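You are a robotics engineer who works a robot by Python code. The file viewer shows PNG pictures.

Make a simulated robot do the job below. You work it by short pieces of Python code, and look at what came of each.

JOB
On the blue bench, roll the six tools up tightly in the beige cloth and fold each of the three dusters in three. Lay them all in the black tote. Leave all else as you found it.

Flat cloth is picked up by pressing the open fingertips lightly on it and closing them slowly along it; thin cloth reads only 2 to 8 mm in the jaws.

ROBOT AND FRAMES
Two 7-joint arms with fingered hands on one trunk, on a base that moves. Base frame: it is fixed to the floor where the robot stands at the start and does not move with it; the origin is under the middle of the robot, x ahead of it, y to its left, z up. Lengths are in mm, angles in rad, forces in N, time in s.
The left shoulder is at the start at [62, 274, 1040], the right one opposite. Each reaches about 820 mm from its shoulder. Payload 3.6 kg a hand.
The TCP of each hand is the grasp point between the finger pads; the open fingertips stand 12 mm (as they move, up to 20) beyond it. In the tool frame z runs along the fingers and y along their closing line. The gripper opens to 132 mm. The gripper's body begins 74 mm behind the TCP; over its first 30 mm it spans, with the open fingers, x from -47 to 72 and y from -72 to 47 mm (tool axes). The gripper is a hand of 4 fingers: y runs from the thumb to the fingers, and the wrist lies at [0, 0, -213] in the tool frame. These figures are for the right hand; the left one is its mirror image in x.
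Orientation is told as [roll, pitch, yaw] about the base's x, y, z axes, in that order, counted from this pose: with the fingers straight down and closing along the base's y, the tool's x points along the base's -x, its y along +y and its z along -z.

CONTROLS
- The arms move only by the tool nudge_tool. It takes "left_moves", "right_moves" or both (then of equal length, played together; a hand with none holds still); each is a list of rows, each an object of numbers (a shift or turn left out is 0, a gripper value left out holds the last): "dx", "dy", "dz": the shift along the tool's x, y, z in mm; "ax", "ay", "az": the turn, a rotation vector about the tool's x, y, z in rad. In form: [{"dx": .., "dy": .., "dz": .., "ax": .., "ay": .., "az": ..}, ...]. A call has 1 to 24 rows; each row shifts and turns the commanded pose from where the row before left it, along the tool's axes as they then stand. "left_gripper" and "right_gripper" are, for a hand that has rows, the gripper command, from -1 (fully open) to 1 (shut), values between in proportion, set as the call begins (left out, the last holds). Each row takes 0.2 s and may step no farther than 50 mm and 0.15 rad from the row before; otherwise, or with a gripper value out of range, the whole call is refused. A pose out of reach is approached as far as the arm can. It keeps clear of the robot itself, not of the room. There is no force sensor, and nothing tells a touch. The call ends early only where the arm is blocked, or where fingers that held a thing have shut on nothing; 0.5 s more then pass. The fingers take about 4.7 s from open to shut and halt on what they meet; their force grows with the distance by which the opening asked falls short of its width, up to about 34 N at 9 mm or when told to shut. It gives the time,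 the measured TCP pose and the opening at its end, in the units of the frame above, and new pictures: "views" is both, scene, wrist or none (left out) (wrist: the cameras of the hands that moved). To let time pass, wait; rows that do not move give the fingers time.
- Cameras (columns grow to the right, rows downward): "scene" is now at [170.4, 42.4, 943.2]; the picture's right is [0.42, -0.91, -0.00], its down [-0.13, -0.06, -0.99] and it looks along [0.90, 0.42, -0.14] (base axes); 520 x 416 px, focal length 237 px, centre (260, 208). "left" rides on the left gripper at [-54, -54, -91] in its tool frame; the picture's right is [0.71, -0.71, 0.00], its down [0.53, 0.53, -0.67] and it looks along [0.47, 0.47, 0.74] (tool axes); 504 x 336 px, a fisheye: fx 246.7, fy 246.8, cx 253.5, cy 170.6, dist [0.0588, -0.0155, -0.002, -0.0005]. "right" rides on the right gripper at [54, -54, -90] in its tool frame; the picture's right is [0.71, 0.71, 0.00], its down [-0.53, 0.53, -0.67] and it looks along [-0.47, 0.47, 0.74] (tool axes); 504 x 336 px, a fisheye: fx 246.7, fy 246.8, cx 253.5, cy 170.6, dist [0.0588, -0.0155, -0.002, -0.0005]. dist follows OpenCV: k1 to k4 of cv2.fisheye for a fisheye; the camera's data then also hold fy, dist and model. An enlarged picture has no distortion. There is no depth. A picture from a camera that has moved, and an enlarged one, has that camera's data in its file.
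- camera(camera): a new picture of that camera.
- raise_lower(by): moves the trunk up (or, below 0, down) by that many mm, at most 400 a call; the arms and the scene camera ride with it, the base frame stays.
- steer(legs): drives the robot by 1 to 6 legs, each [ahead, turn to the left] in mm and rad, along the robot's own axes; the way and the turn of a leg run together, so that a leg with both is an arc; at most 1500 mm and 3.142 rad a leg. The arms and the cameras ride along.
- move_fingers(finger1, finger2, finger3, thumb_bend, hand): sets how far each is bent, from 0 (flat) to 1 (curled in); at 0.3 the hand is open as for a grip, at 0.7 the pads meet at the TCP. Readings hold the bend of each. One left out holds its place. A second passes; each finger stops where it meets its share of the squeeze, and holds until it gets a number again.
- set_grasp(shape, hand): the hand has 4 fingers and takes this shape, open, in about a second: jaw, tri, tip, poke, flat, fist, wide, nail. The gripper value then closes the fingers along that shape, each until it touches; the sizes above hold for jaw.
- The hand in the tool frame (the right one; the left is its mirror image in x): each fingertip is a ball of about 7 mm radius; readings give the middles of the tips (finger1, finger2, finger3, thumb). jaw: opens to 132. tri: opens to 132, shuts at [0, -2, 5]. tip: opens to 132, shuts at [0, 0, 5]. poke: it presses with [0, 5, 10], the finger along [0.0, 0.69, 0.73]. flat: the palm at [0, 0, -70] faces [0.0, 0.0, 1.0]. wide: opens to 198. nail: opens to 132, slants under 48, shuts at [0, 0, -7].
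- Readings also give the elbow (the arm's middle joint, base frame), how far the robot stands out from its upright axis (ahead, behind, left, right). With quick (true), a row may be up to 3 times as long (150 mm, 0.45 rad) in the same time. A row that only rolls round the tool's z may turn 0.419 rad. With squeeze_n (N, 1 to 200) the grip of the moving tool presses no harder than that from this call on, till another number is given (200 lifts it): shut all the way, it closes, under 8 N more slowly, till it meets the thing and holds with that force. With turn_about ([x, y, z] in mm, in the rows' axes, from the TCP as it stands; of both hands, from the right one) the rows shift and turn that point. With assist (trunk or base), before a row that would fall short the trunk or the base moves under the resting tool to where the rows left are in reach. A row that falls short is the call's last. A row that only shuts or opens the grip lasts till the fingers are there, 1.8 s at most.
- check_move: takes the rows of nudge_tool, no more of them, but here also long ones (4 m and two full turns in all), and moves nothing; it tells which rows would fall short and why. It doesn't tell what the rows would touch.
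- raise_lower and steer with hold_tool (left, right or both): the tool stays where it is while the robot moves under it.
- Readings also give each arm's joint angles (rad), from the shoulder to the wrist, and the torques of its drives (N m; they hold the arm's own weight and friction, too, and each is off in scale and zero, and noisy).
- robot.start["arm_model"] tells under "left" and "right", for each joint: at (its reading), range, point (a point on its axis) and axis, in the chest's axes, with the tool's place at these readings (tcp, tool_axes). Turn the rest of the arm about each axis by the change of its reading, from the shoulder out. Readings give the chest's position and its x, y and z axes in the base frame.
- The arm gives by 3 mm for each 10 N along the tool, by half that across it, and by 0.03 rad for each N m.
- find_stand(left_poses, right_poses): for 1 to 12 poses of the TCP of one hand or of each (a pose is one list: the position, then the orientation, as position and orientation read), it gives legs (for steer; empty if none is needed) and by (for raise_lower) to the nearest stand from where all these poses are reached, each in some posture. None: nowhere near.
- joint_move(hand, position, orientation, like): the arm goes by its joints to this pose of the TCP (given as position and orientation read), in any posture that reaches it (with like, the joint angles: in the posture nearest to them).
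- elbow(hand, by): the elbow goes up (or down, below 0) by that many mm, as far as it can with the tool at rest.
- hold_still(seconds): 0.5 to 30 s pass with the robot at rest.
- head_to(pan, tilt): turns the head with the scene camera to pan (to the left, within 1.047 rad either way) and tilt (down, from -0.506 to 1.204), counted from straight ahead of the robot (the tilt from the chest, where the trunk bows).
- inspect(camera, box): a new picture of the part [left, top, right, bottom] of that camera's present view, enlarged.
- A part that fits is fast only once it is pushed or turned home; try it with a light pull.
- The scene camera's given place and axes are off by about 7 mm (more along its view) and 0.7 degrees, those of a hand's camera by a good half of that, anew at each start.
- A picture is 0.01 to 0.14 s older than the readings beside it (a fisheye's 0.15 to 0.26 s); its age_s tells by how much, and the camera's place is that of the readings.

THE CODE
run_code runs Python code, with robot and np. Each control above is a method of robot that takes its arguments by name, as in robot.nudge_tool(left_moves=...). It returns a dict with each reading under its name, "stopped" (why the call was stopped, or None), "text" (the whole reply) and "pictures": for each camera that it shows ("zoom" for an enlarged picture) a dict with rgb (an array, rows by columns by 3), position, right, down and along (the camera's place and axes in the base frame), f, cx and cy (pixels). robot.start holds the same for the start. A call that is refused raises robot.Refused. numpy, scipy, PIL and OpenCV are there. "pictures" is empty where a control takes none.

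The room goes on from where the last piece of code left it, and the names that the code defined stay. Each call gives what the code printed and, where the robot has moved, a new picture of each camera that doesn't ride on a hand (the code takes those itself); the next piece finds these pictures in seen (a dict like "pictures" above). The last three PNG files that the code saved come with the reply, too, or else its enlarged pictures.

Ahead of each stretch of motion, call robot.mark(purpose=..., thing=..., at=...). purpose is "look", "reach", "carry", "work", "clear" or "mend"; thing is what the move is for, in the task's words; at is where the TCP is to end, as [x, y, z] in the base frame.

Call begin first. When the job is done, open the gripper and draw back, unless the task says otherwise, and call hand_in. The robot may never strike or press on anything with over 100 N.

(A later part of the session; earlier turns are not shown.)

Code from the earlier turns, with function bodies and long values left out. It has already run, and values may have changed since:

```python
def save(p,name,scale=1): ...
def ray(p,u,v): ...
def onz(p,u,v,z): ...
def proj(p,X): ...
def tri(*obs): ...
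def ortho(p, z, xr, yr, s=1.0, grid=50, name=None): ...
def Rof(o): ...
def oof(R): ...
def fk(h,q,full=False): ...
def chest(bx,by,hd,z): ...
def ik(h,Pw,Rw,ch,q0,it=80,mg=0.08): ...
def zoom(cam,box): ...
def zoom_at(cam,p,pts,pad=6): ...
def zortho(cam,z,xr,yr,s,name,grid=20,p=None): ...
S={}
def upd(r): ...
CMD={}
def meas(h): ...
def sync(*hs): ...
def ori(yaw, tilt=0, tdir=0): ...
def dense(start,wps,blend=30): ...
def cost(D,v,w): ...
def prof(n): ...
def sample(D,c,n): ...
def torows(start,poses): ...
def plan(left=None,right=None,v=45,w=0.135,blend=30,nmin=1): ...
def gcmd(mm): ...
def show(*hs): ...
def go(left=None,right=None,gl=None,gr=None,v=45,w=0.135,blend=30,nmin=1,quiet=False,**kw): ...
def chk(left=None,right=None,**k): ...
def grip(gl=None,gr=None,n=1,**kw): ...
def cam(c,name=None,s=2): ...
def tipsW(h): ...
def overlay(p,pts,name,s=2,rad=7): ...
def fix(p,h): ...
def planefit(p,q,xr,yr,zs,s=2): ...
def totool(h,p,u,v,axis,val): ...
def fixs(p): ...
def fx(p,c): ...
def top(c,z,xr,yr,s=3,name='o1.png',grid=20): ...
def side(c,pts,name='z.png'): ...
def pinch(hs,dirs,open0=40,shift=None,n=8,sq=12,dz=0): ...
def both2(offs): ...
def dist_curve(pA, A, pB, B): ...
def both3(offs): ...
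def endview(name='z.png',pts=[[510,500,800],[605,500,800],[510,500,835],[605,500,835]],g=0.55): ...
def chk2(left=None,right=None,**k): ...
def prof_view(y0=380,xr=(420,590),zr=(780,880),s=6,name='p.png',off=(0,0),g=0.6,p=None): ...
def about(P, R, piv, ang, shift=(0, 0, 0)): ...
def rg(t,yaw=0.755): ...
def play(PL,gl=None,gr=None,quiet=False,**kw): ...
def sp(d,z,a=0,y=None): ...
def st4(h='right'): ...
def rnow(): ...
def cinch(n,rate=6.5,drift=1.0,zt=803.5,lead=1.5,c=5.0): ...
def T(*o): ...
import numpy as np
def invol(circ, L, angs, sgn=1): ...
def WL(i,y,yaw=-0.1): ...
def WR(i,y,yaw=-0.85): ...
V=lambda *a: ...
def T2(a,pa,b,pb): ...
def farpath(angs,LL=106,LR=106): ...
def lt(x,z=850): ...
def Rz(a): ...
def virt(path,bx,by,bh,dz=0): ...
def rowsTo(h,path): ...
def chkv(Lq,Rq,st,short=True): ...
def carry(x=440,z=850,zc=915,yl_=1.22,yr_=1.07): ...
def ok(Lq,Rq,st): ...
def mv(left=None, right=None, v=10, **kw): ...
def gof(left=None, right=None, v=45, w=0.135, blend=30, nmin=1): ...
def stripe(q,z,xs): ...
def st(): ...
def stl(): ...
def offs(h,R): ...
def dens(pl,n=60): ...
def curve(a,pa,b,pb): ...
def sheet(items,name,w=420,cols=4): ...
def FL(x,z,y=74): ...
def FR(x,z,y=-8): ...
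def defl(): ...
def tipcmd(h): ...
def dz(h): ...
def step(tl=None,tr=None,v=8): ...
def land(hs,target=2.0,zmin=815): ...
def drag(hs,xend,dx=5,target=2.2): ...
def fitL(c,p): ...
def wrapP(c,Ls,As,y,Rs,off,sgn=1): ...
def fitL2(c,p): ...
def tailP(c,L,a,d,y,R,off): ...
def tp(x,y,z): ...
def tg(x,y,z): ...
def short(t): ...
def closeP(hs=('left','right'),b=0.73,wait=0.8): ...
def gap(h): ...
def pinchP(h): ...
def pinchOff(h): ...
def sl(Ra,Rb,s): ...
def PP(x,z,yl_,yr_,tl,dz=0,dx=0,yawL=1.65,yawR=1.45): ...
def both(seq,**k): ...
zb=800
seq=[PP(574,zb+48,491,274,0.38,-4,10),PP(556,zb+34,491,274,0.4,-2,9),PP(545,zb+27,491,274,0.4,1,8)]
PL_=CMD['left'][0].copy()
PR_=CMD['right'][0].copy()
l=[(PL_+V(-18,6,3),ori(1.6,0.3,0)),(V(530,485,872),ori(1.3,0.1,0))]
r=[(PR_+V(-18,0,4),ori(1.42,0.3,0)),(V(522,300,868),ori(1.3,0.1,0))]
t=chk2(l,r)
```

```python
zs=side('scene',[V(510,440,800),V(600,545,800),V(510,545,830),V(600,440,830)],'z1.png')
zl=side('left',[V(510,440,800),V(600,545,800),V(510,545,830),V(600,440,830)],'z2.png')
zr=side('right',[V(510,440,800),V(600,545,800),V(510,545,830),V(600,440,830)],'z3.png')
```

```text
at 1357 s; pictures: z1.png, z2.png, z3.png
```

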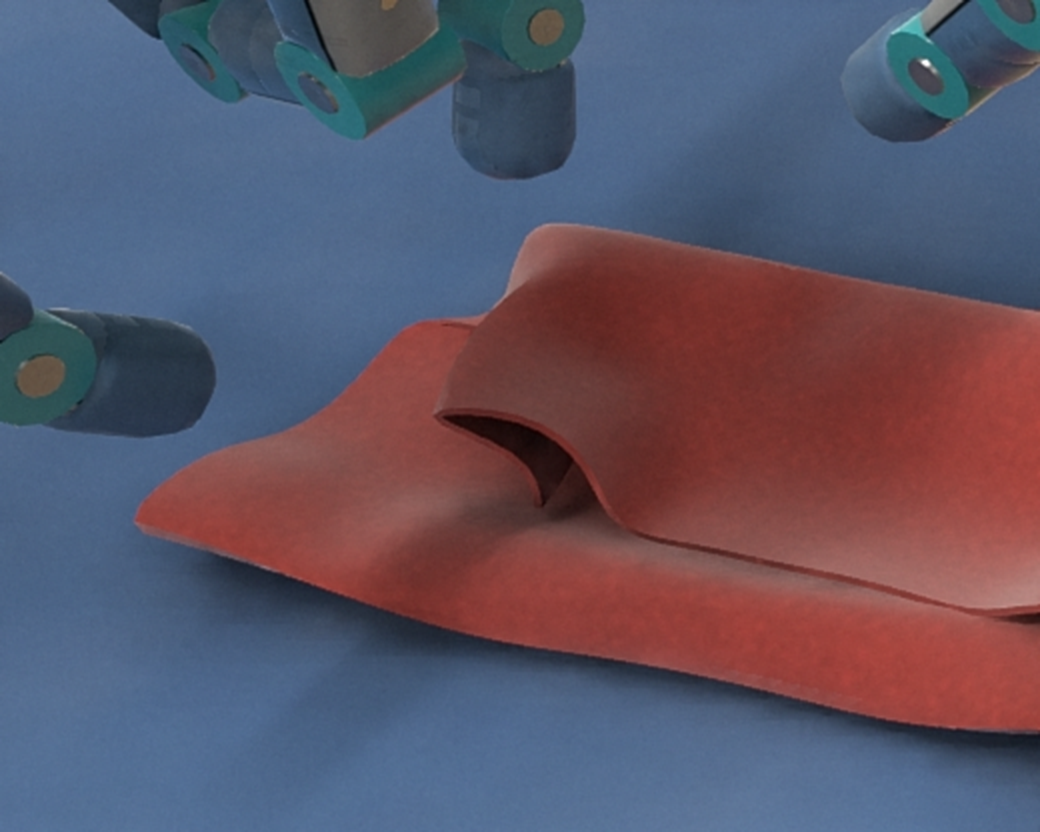

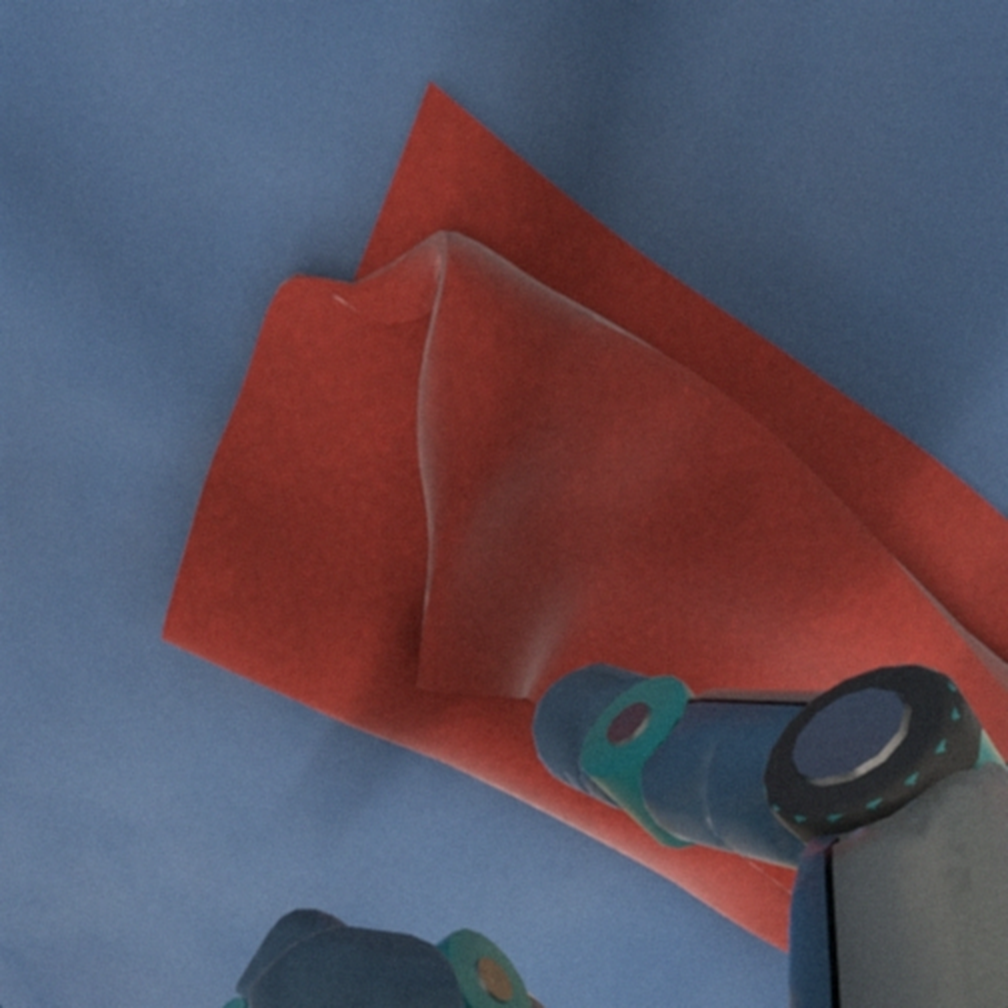

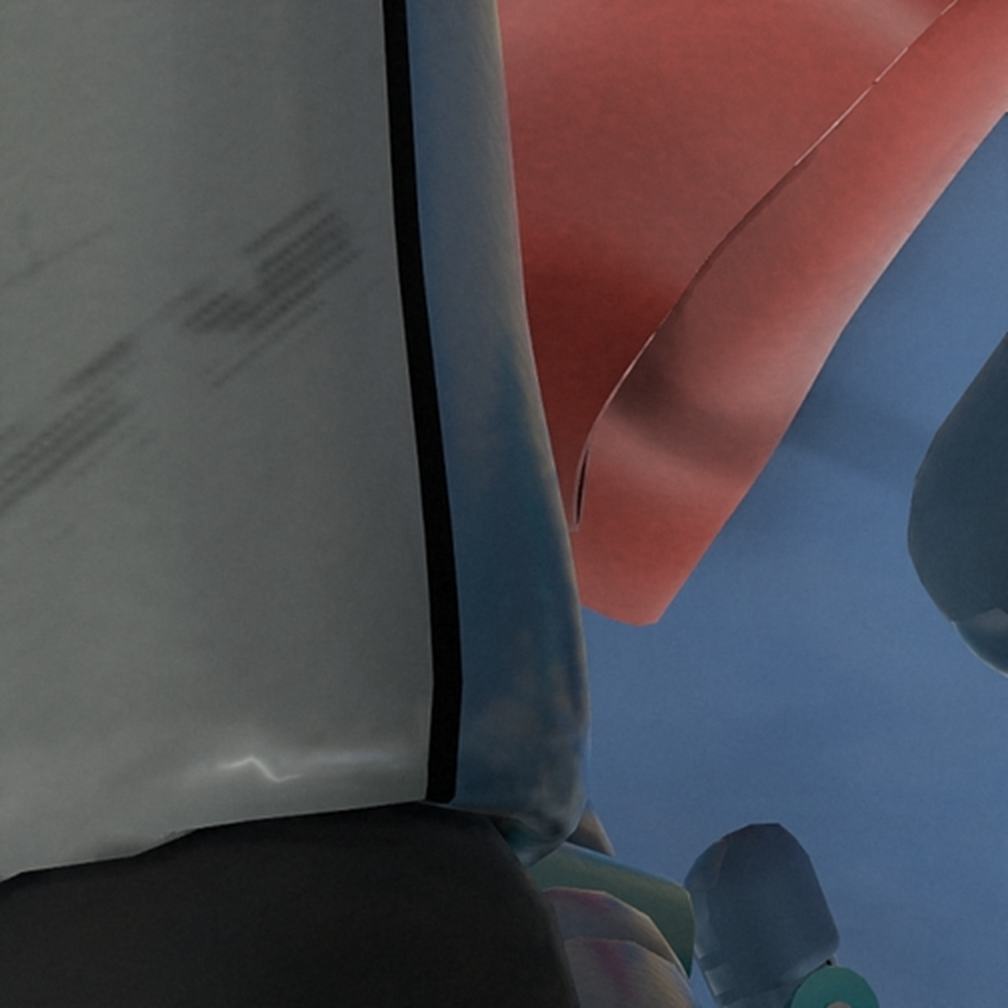

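```python
st()
```

```text
cmd [522. 300. 868.] err [1.9 1.6 1. ] [1.0, 0.55, 0.0, 0.57] [[495.0, 310.0, 861.0], [551.0, 294.0, 867.0]]
at 1357 s; pictures: none, as the robot has not moved
```

```python
cam('scene','a.png')
zs=side('scene',[[500,430,800],[620,430,800],[620,560,800],[500,560,830]],'b.png')
cam('left','c.png')
stl(); st()
```

```text
L cmd [530. 485. 872.] err [-0.1  0.5  1.8] [0.01, 0.55, 1.0, 0.6] [[501.0, 493.0, 866.0], [554.0, 479.0, 870.0]]
cmd [522. 300. 868.] err [1.9 1.6 1. ] [1.0, 0.55, 0.0, 0.57] [[495.0, 310.0, 861.0], [551.0, 294.0, 867.0]]
at 1357 s; pictures: a.png, b.png, c.png
```

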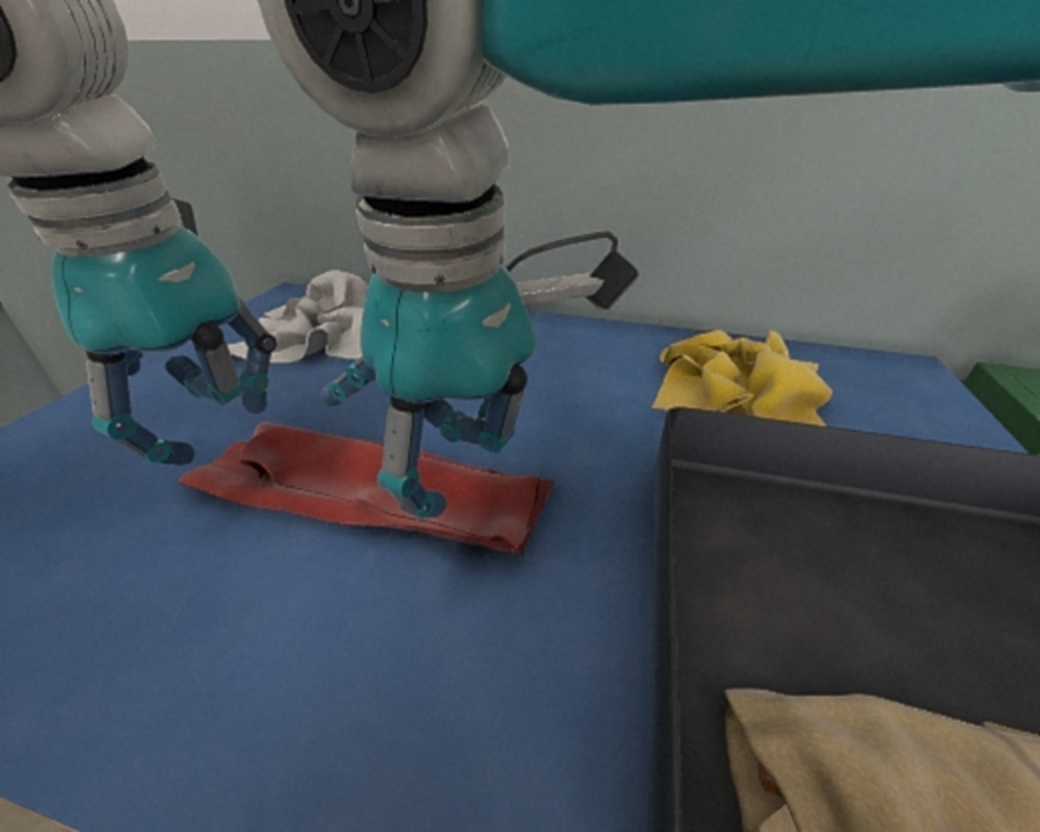

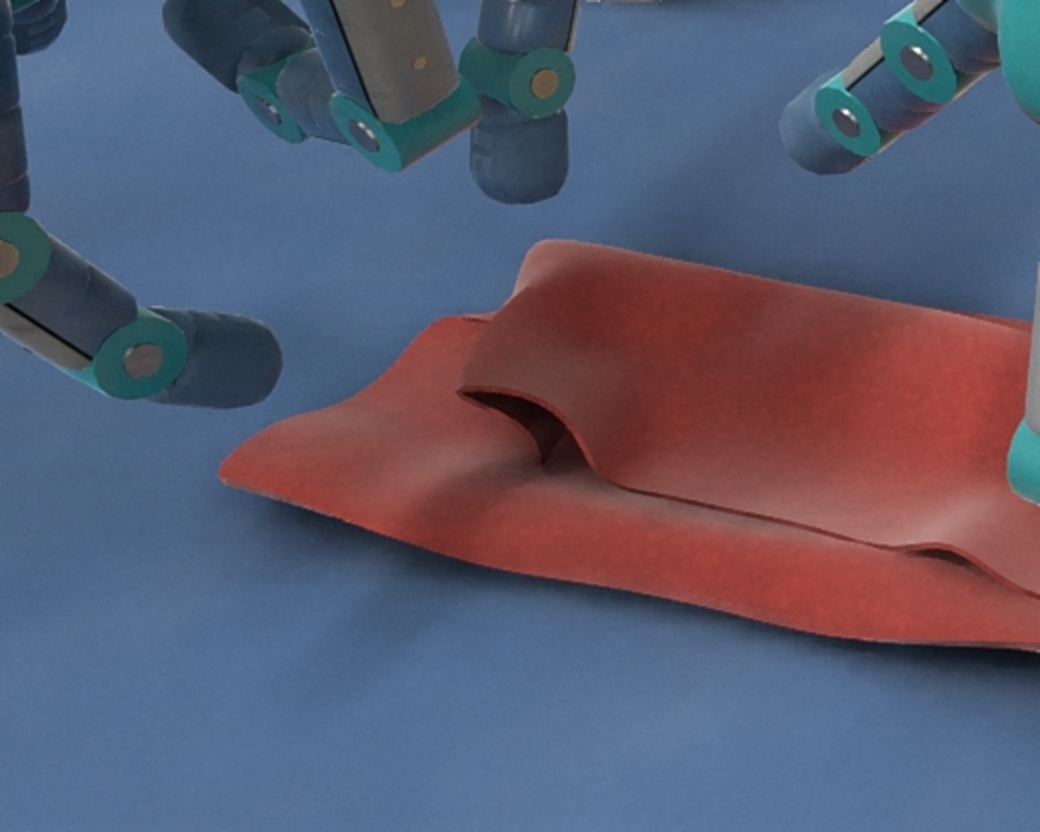

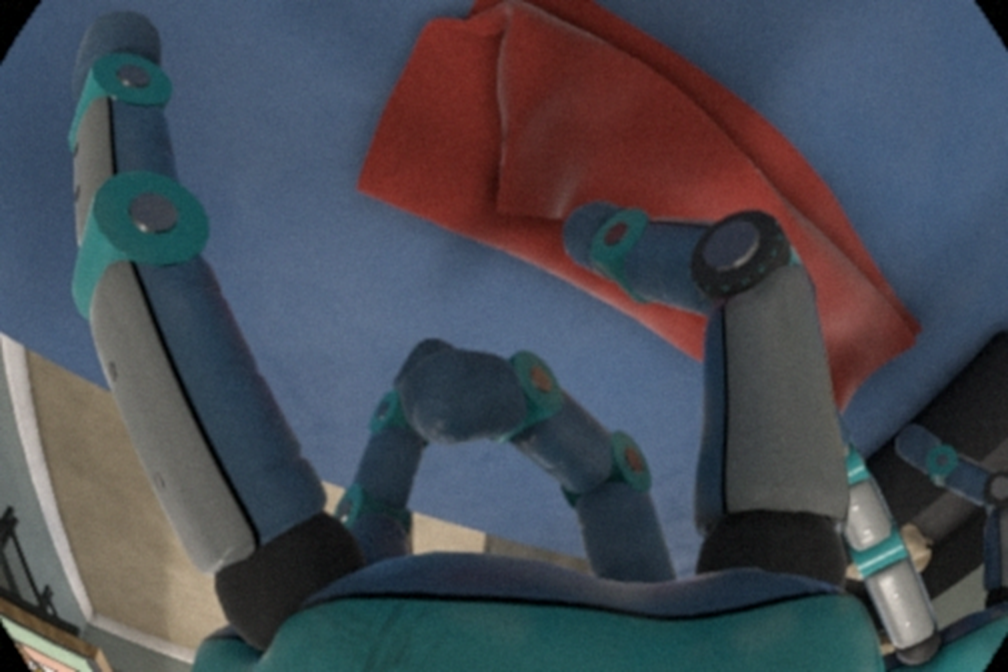

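```python
pts=[[505,440,800],[575,440,800],[575,530,800],[505,530,830]]
zs=side('scene',pts,'a.png')
zl=side('left',pts,'b.png')
zr=side('right',pts,'c.png')
print(np.array(S['left_fingertips']).round(1))
```

```text
[[-98.1   0.3 -11.5]
 [  0.7  30.5   5. ]
 [-16.9  -0.8 -39.1]
 [  0.  -24.8   6. ]]
at 1357 s; pictures: a.png, b.png, c.png
```

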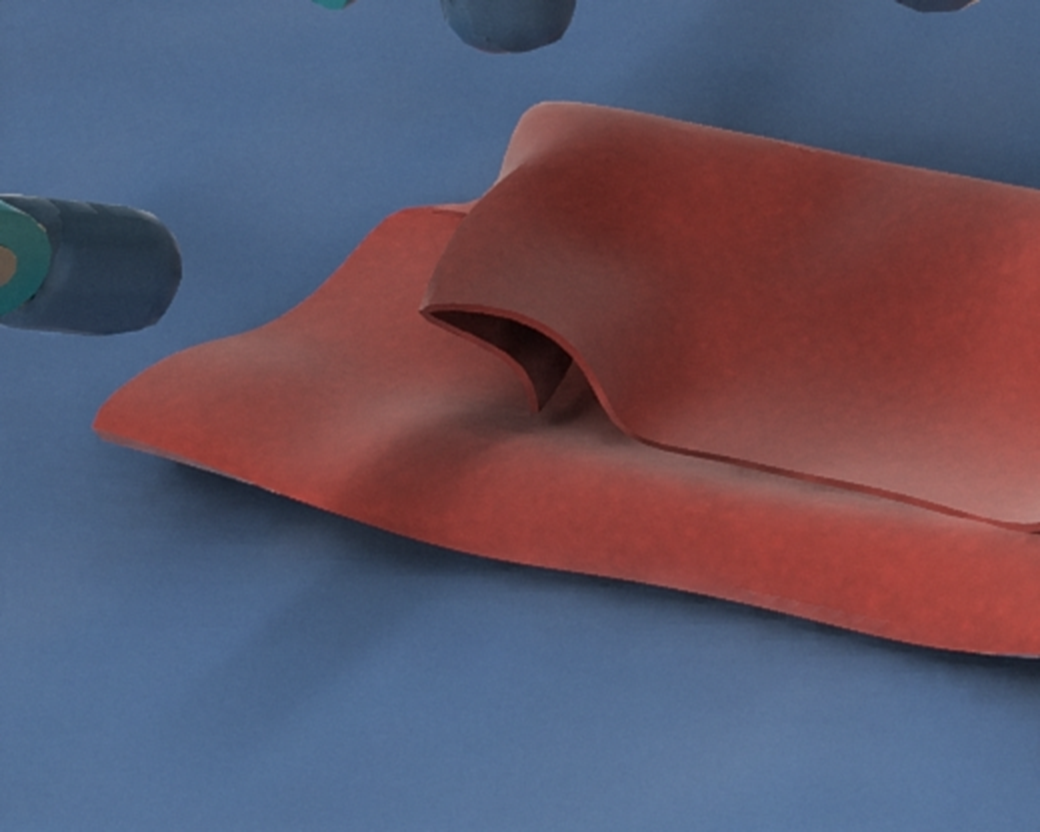

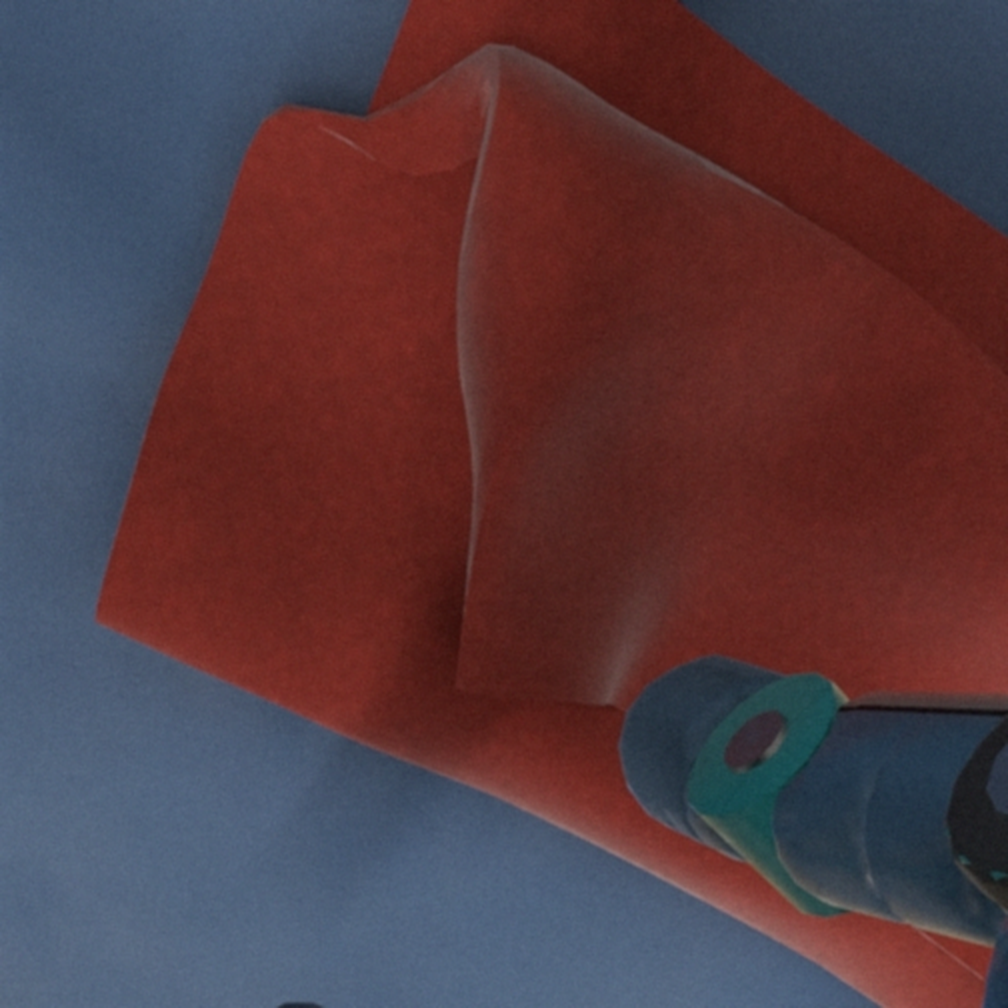

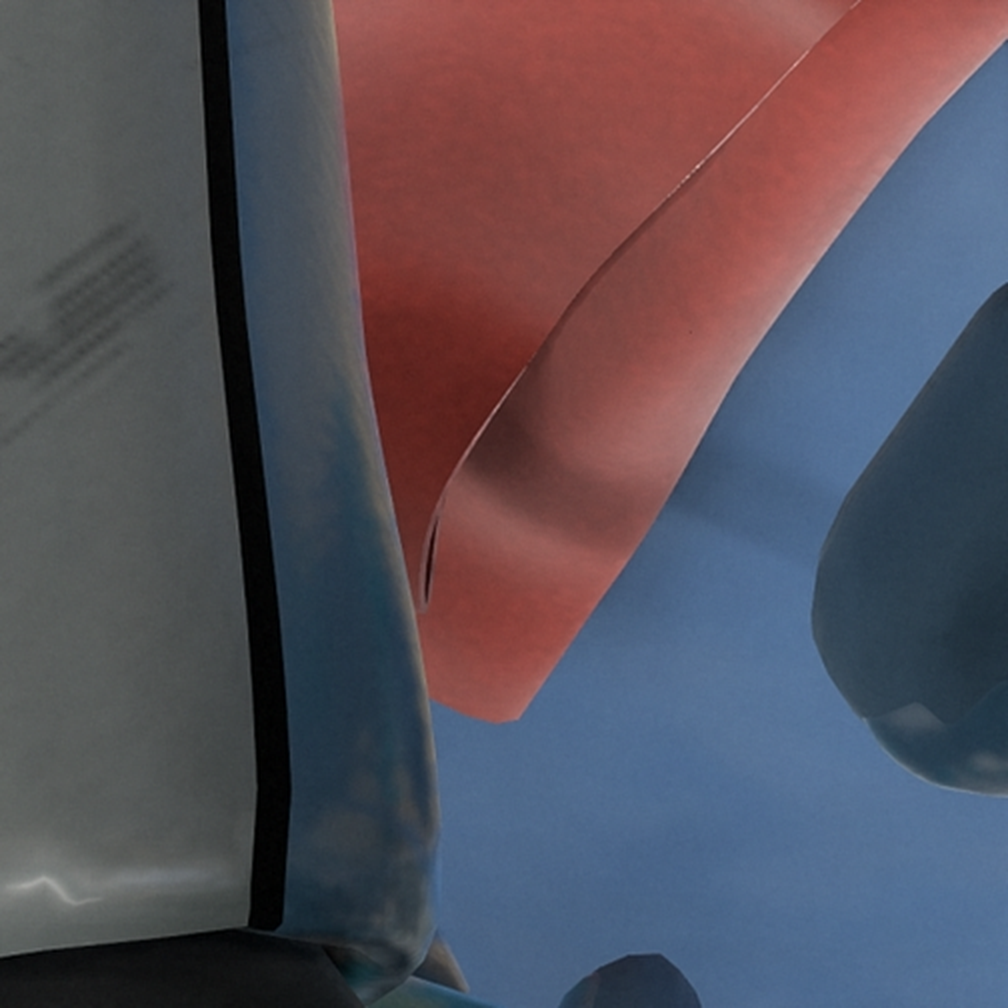

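```python
print('fold tip',T2(zs,(422,311),zl,(457,686)),T2(zr,(425,608),zl,(457,686)))
print('corner f1',T2(zs,(95,428),zl,(97,620)),T2(zr,(518,718),zl,(97,620)))
print('f2 end',T2(zs,(535,104),zl,(495,46)))
print('mid edge',T2(zs,(395,210),zl,(280,108)))
curve(zs,[(480,306),(540,325),(575,358),(610,410),(640,440),(760,468)],zl,[(457,686),(530,698),(615,705),(840,705),(1000,706)])
for z in (804,808,812,816): print(z,onz(zs,541/2,410/2,z).round(1))
# tip check
print('thumb',T2(zs,(505,5),zl,(675,740)))
```

```text
fold tip (array([530.8, 494.1, 824.1]), [2.5, 2.5]) (array([536. , 492.4, 824.7]), [2.9, 2.9])
corner f1 (array([511.2, 537.9, 810.1]), [2.4, 2.4]) (array([516.7, 535.7, 810.9]), [3.0, 3.0])
f2 end (array([589.2, 521.3, 815.3]), [2.5, 2.5])
mid edge (array([573.1, 539.6, 802.4]), [2.9, 2.9])
(480, 306) [533.  489.7 823. ] [0.1, 0.1] [477. 689.]
(540, 325) [534.2 482.5 819.4] [0.2, 0.2] [525. 697.]
(575, 358) [533.8 477.8 814.4] [0.1, 0.1] [552. 700.]
(610, 410) [532.1 473.6 806.4] [0.1, 0.1] [566. 701.]
(640, 440) [531.5 470.1 801.5] [0.0, 0.0] [580. 702.]
(760, 468) [535.8 455.2 794.7] [0.1, 0.1] [669. 705.]
804 [532.1 486.1 804. ]
808 [528.6 482.1 808. ]
812 [525.  478.1 812. ]
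816 [521.5 474.1 816. ]
thumb (array([550.9, 481.6, 865.5]), [1.4, 1.4])
at 1357 s; pictures: none, as the robot has not moved
```

```python
Rm=ori(1.5,0.28,0)
ft=np.array(S['left_fingertips'])[1]
def FT(x,y,z,R=Rm): return (V(x,y,z)-R@ft-V(0,0.5,1.7),R)
seq=[FT(516,478,832),FT(526,477,817),FT(540,477,816)]
t=chk2(seq,None,v=20,blend=6); print(t[:60])
if t.startswith('every'):
    robot.mark(purpose='mend',thing='red duster, tucked corner',at=seq[-1][0].tolist())
    gof(seq,None,v=14,blend=6)
stl()
zs=side('scene',pts,'a.png'); zl=side('left',pts,'b.png')
```

```text
every row is in reach
L cmd [567.9 475.  827.5] err [0.7 0.5 2.2] [0.01, 0.55, 1.0, 0.6] [[541.0, 477.0, 816.0], [594.0, 474.0, 831.0]]
at 1358 s; pictures: scene, a.png, b.png
```

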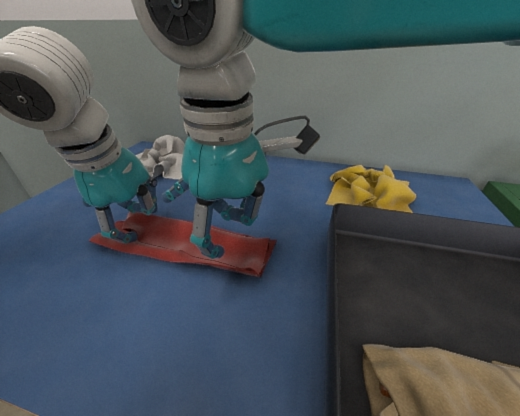

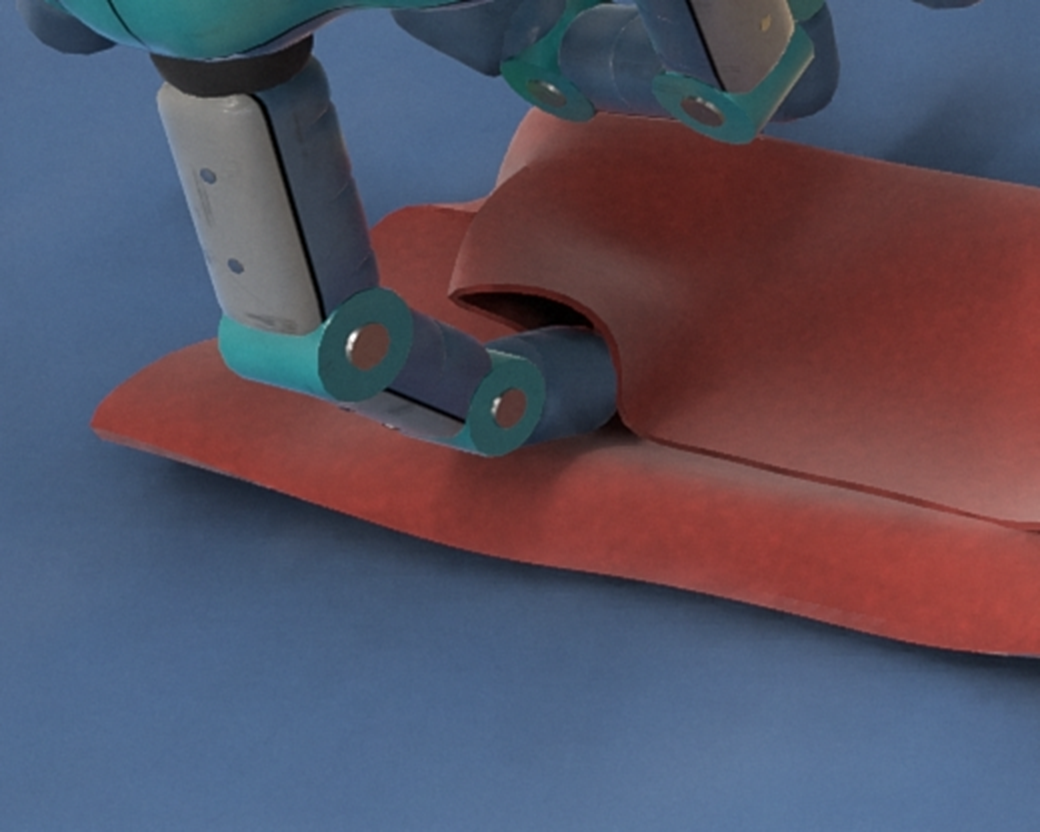

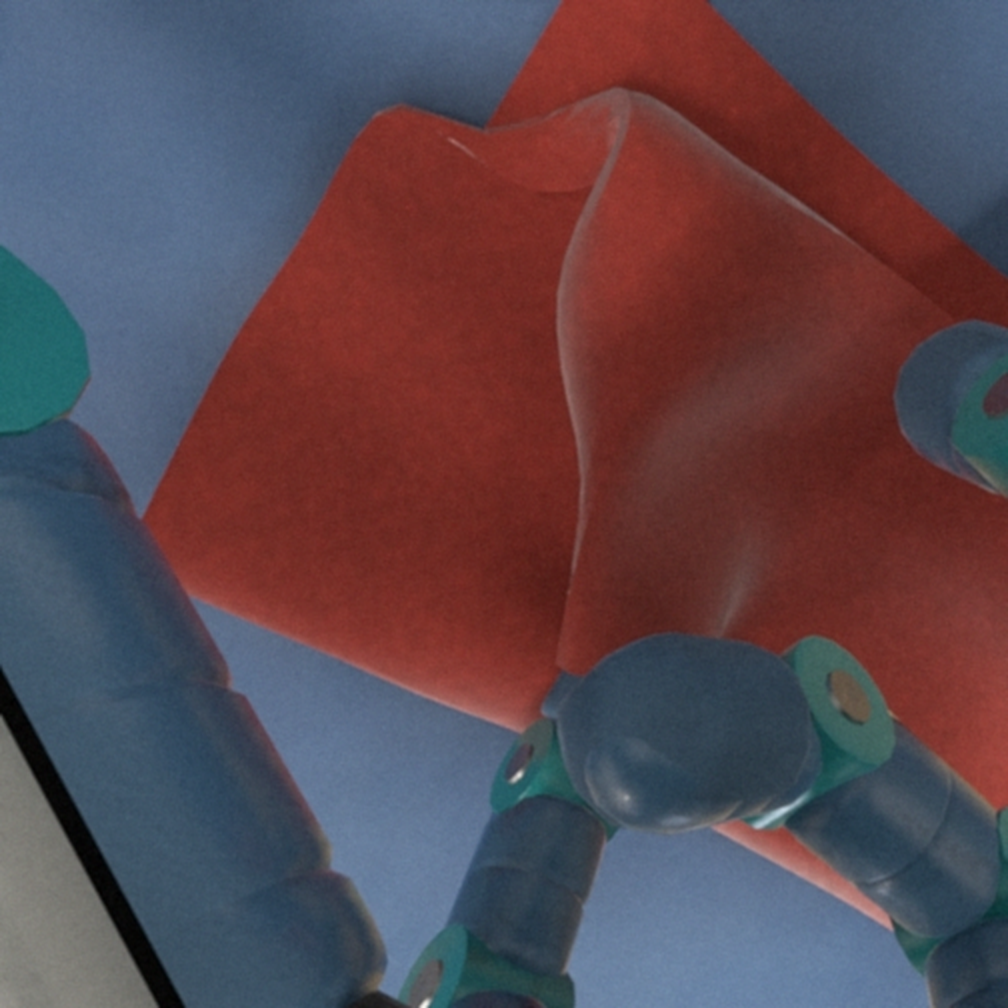

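```python
seq=[FT(547,479,817),FT(550,484,823),FT(550,494,826)]
gof(seq,None,v=7,blend=4)
stl()
zs=side('scene',pts,'a.png'); zl=side('left',pts,'b.png')
```

```text
L cmd [577.9 492.  837.5] err [0.4 0.3 2.2] [0.01, 0.55, 1.0, 0.6] [[550.0, 494.0, 826.0], [604.0, 490.0, 841.0]]
at 1359 s; pictures: scene, a.png, b.png
```

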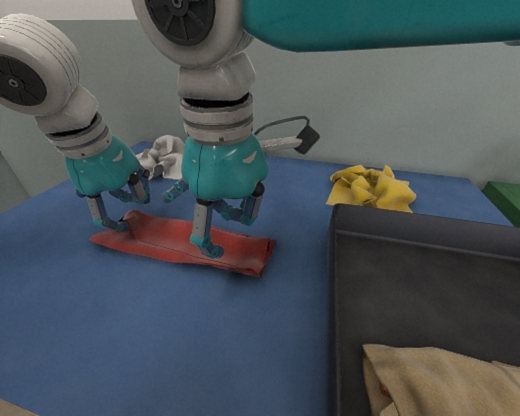

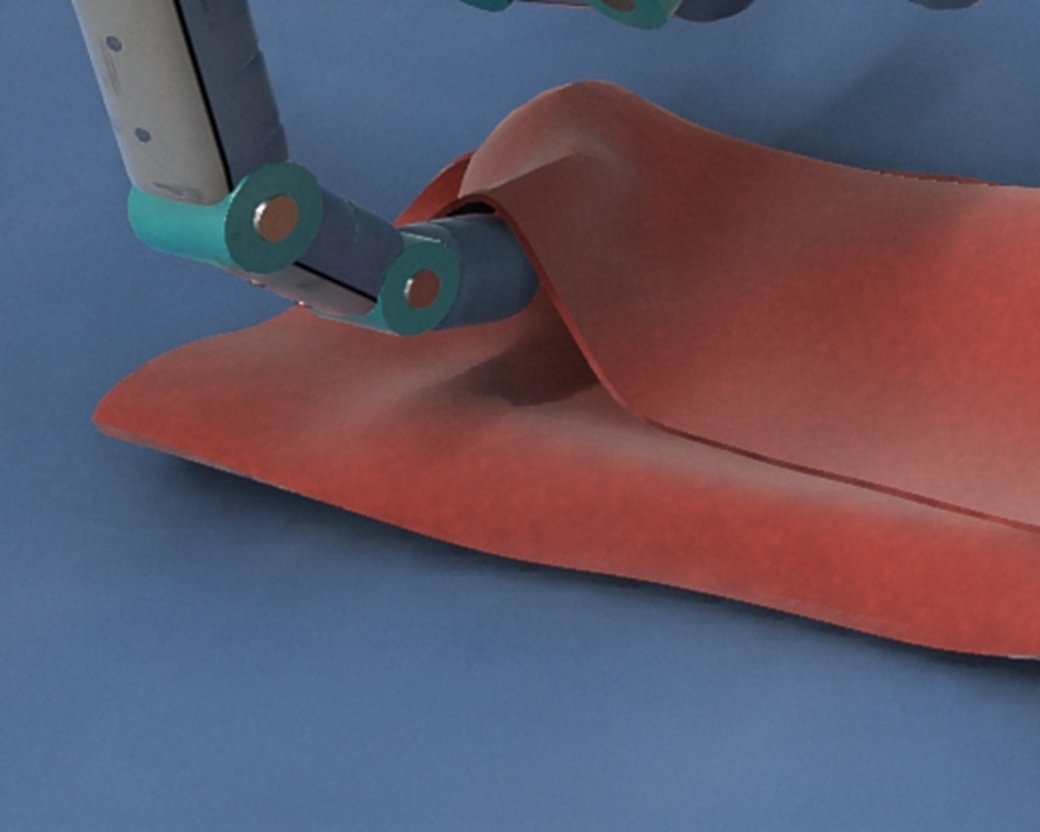

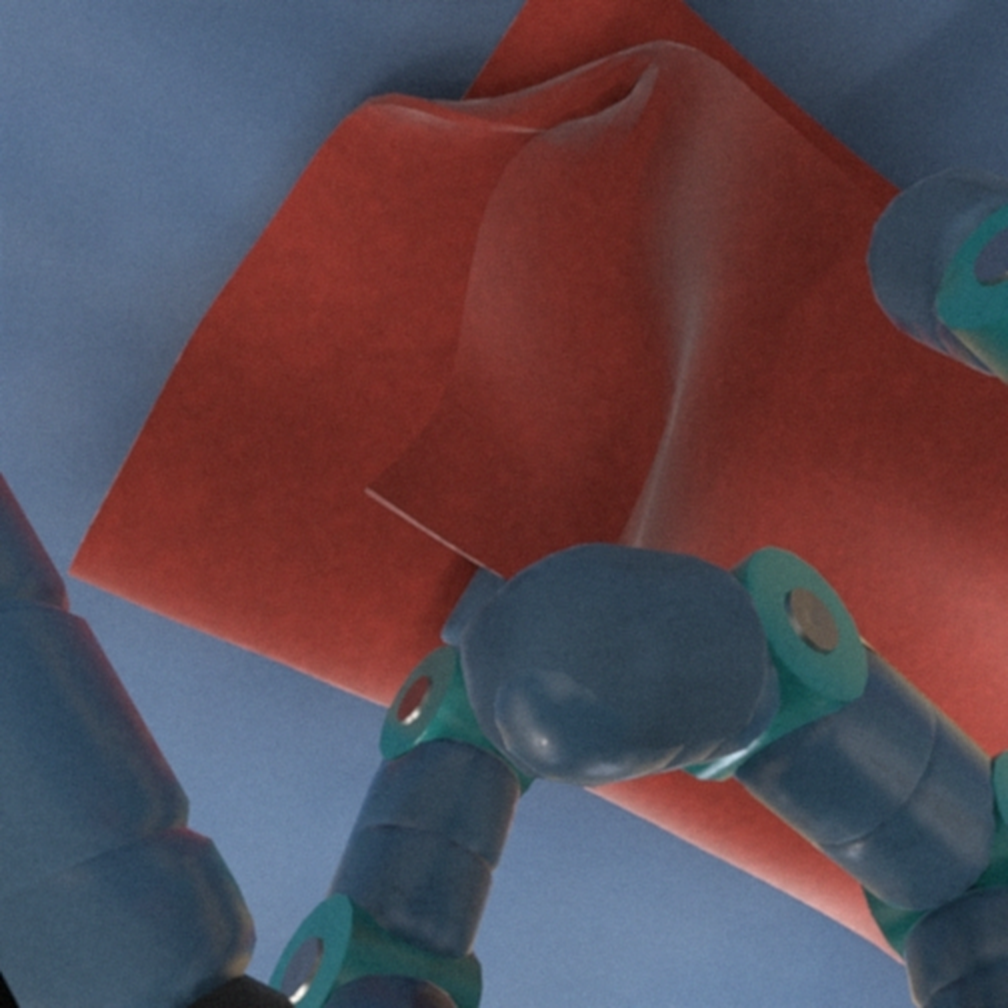

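```python
seq=[FT(546,505,823),FT(536,519,820),FT(524,534,820),FT(512,548,826)]
gof(seq,None,v=13,blend=6)
stl()
pts=[[495,440,800],[615,440,800],[615,550,800],[495,550,830]]
zs=side('scene',pts,'a.png'); zl=side('left',pts,'b.png')
```

```text
L cmd [539.9 546.  837.5] err [-0.1  0.6  2.1] [0.01, 0.55, 1.0, 0.6] [[512.0, 548.0, 826.0], [565.0, 545.0, 841.0]]
at 1361 s; pictures: scene, a.png, b.png
```

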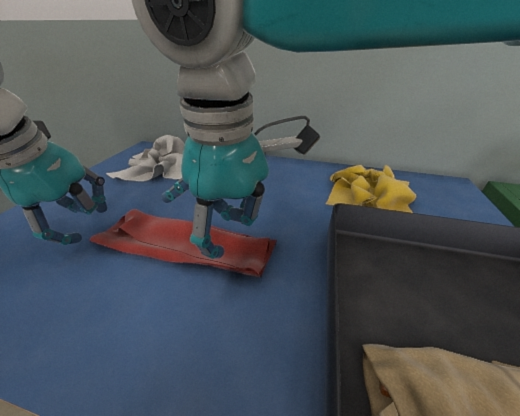

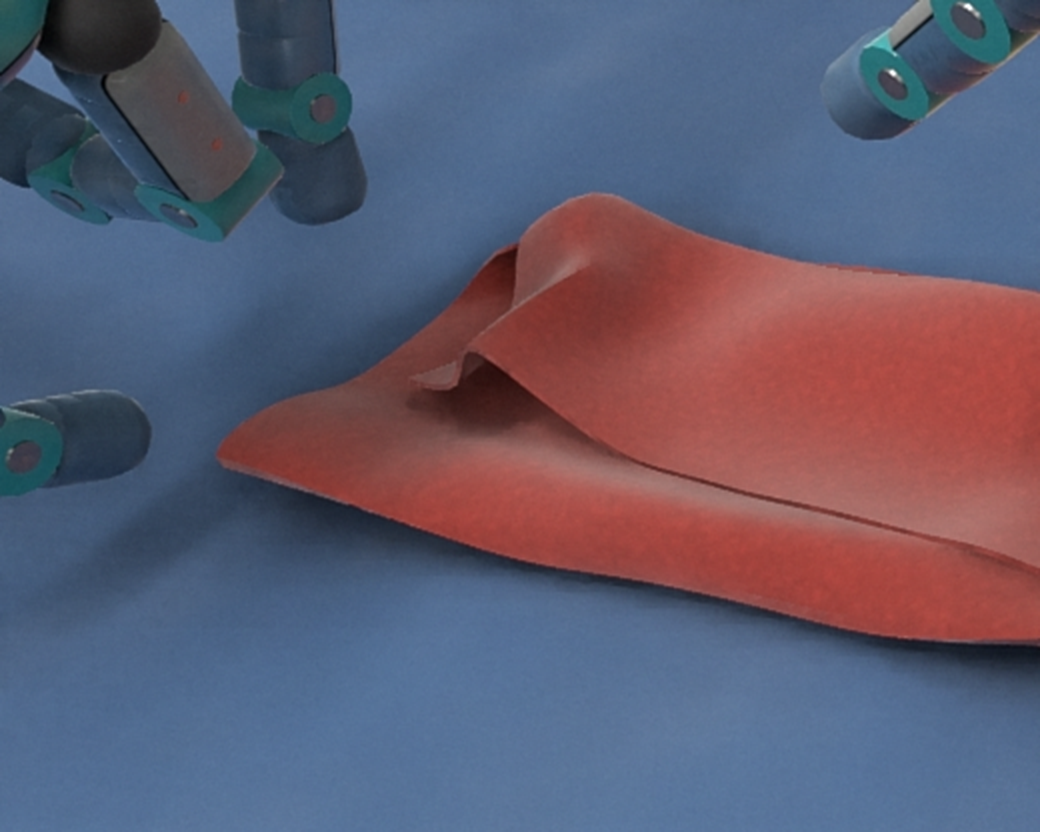

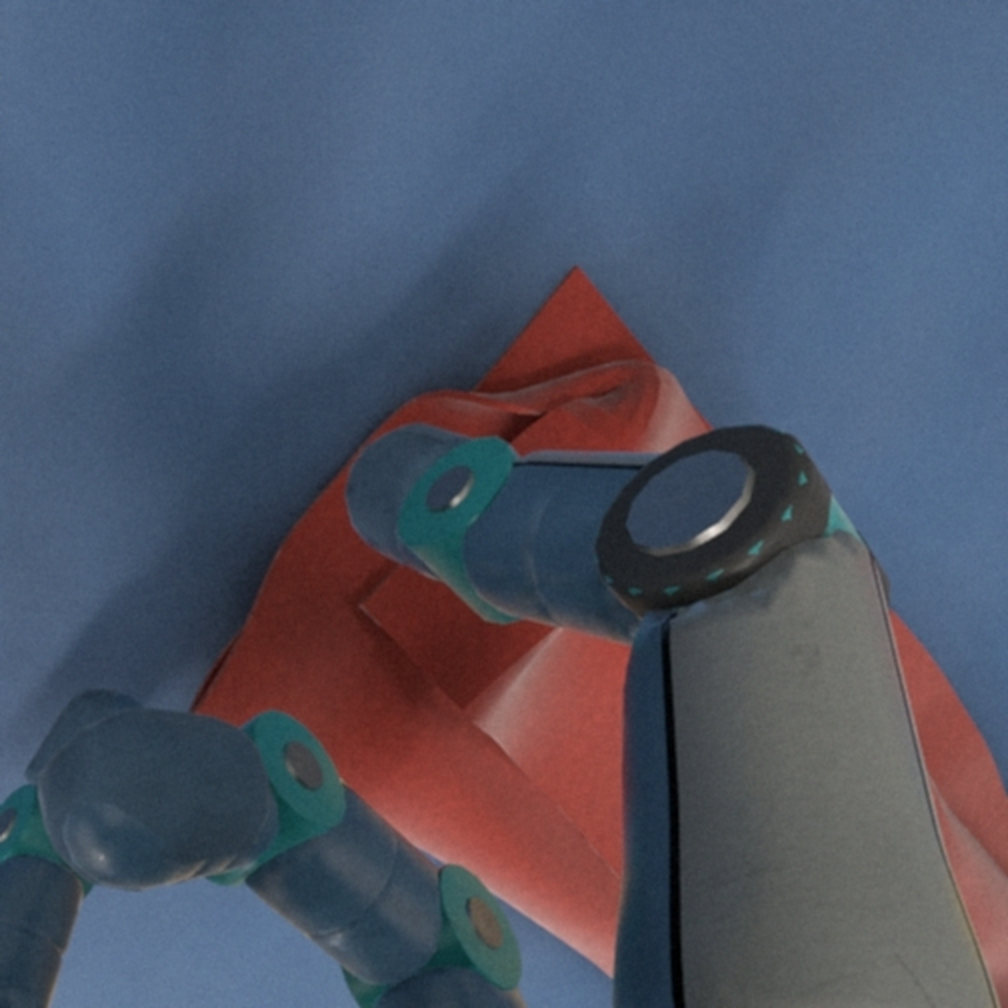

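```python
Rg=ori(1.40,0.1,0)
robot.mark(purpose='reach',thing='folded red duster',at=[531,488,816])
gof([(V(536,530,858),sl(Rm,Rg,0.5))],None,v=30)
upd(robot.move_fingers(finger3=0,finger2=0.56,thumb_bend=0.56,hand='left'))
gof([(V(531,496,858),Rg)],[(V(529,298,850),Rg)],v=8,nmin=5)
print(S['left_bend'])
upd(robot.move_fingers(finger1=1.0,hand='left'))
upd(robot.hold_still(seconds=1.5))
stl(); st()
cam('left','a.png'); cam('right','b.png')
top('scene',806,(470,640),(230,570),3,'c.png')
```

```text
[0.01, 0.56, 0.56, 0.57]
L cmd [531. 496. 858.] err [0.7 0.1 1.6] [0.57, 0.56, 0.08, 0.57] [[503.0, 501.0, 851.0], [562.0, 491.0, 856.0]]
cmd [529. 298. 850.] err [2.8 1.2 0.4] [1.0, 0.55, 0.0, 0.57] [[502.0, 304.0, 843.0], [560.0, 294.0, 848.0]]
at 1368 s; pictures: scene, a.png, b.png, c.png
```

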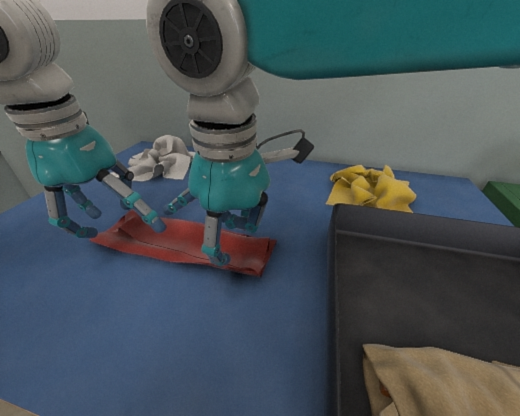

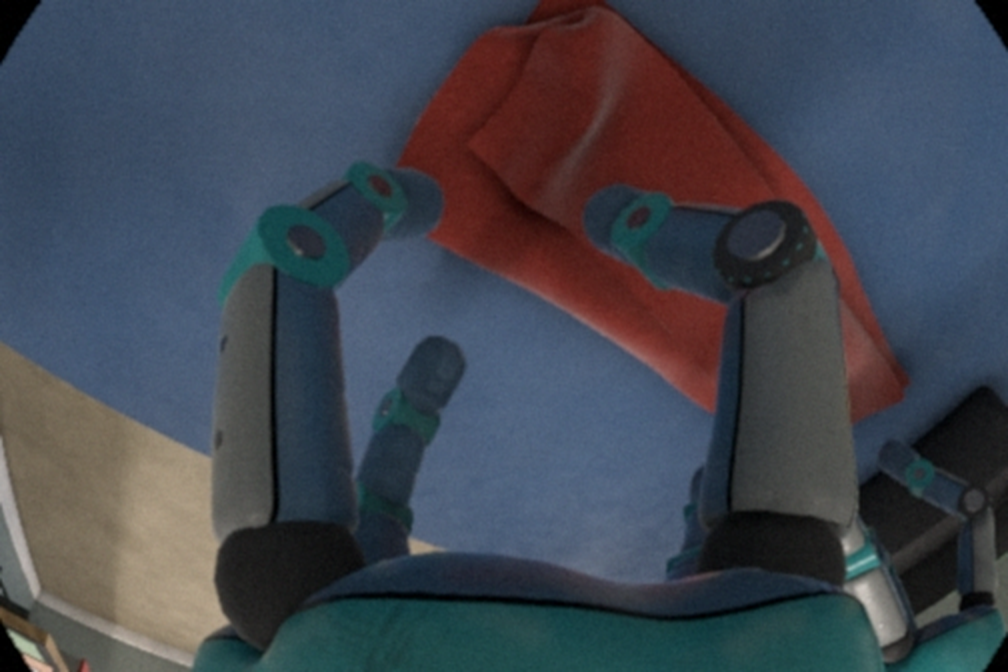

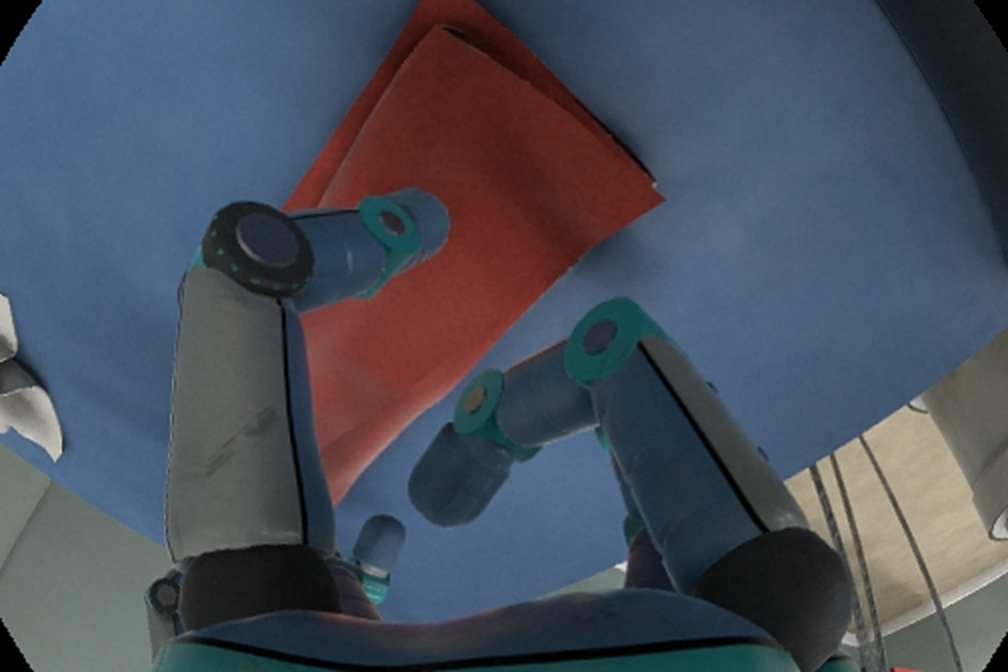

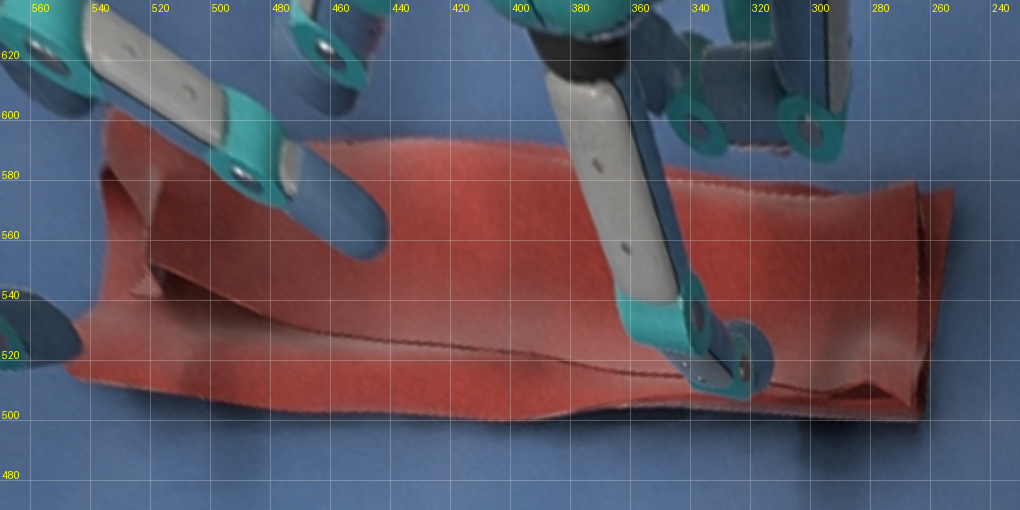

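```python
upd(robot.hold_still(seconds=1.5)); print(S['left_bend'])
top('left',808,(480,620),(420,560),5,'a.png',grid=10)
top('right',806,(480,620),(230,370),5,'b.png',grid=10)
```

```text
[0.82, 0.56, 0.0, 0.57]
at 1369 s; pictures: scene, a.png, b.png
```

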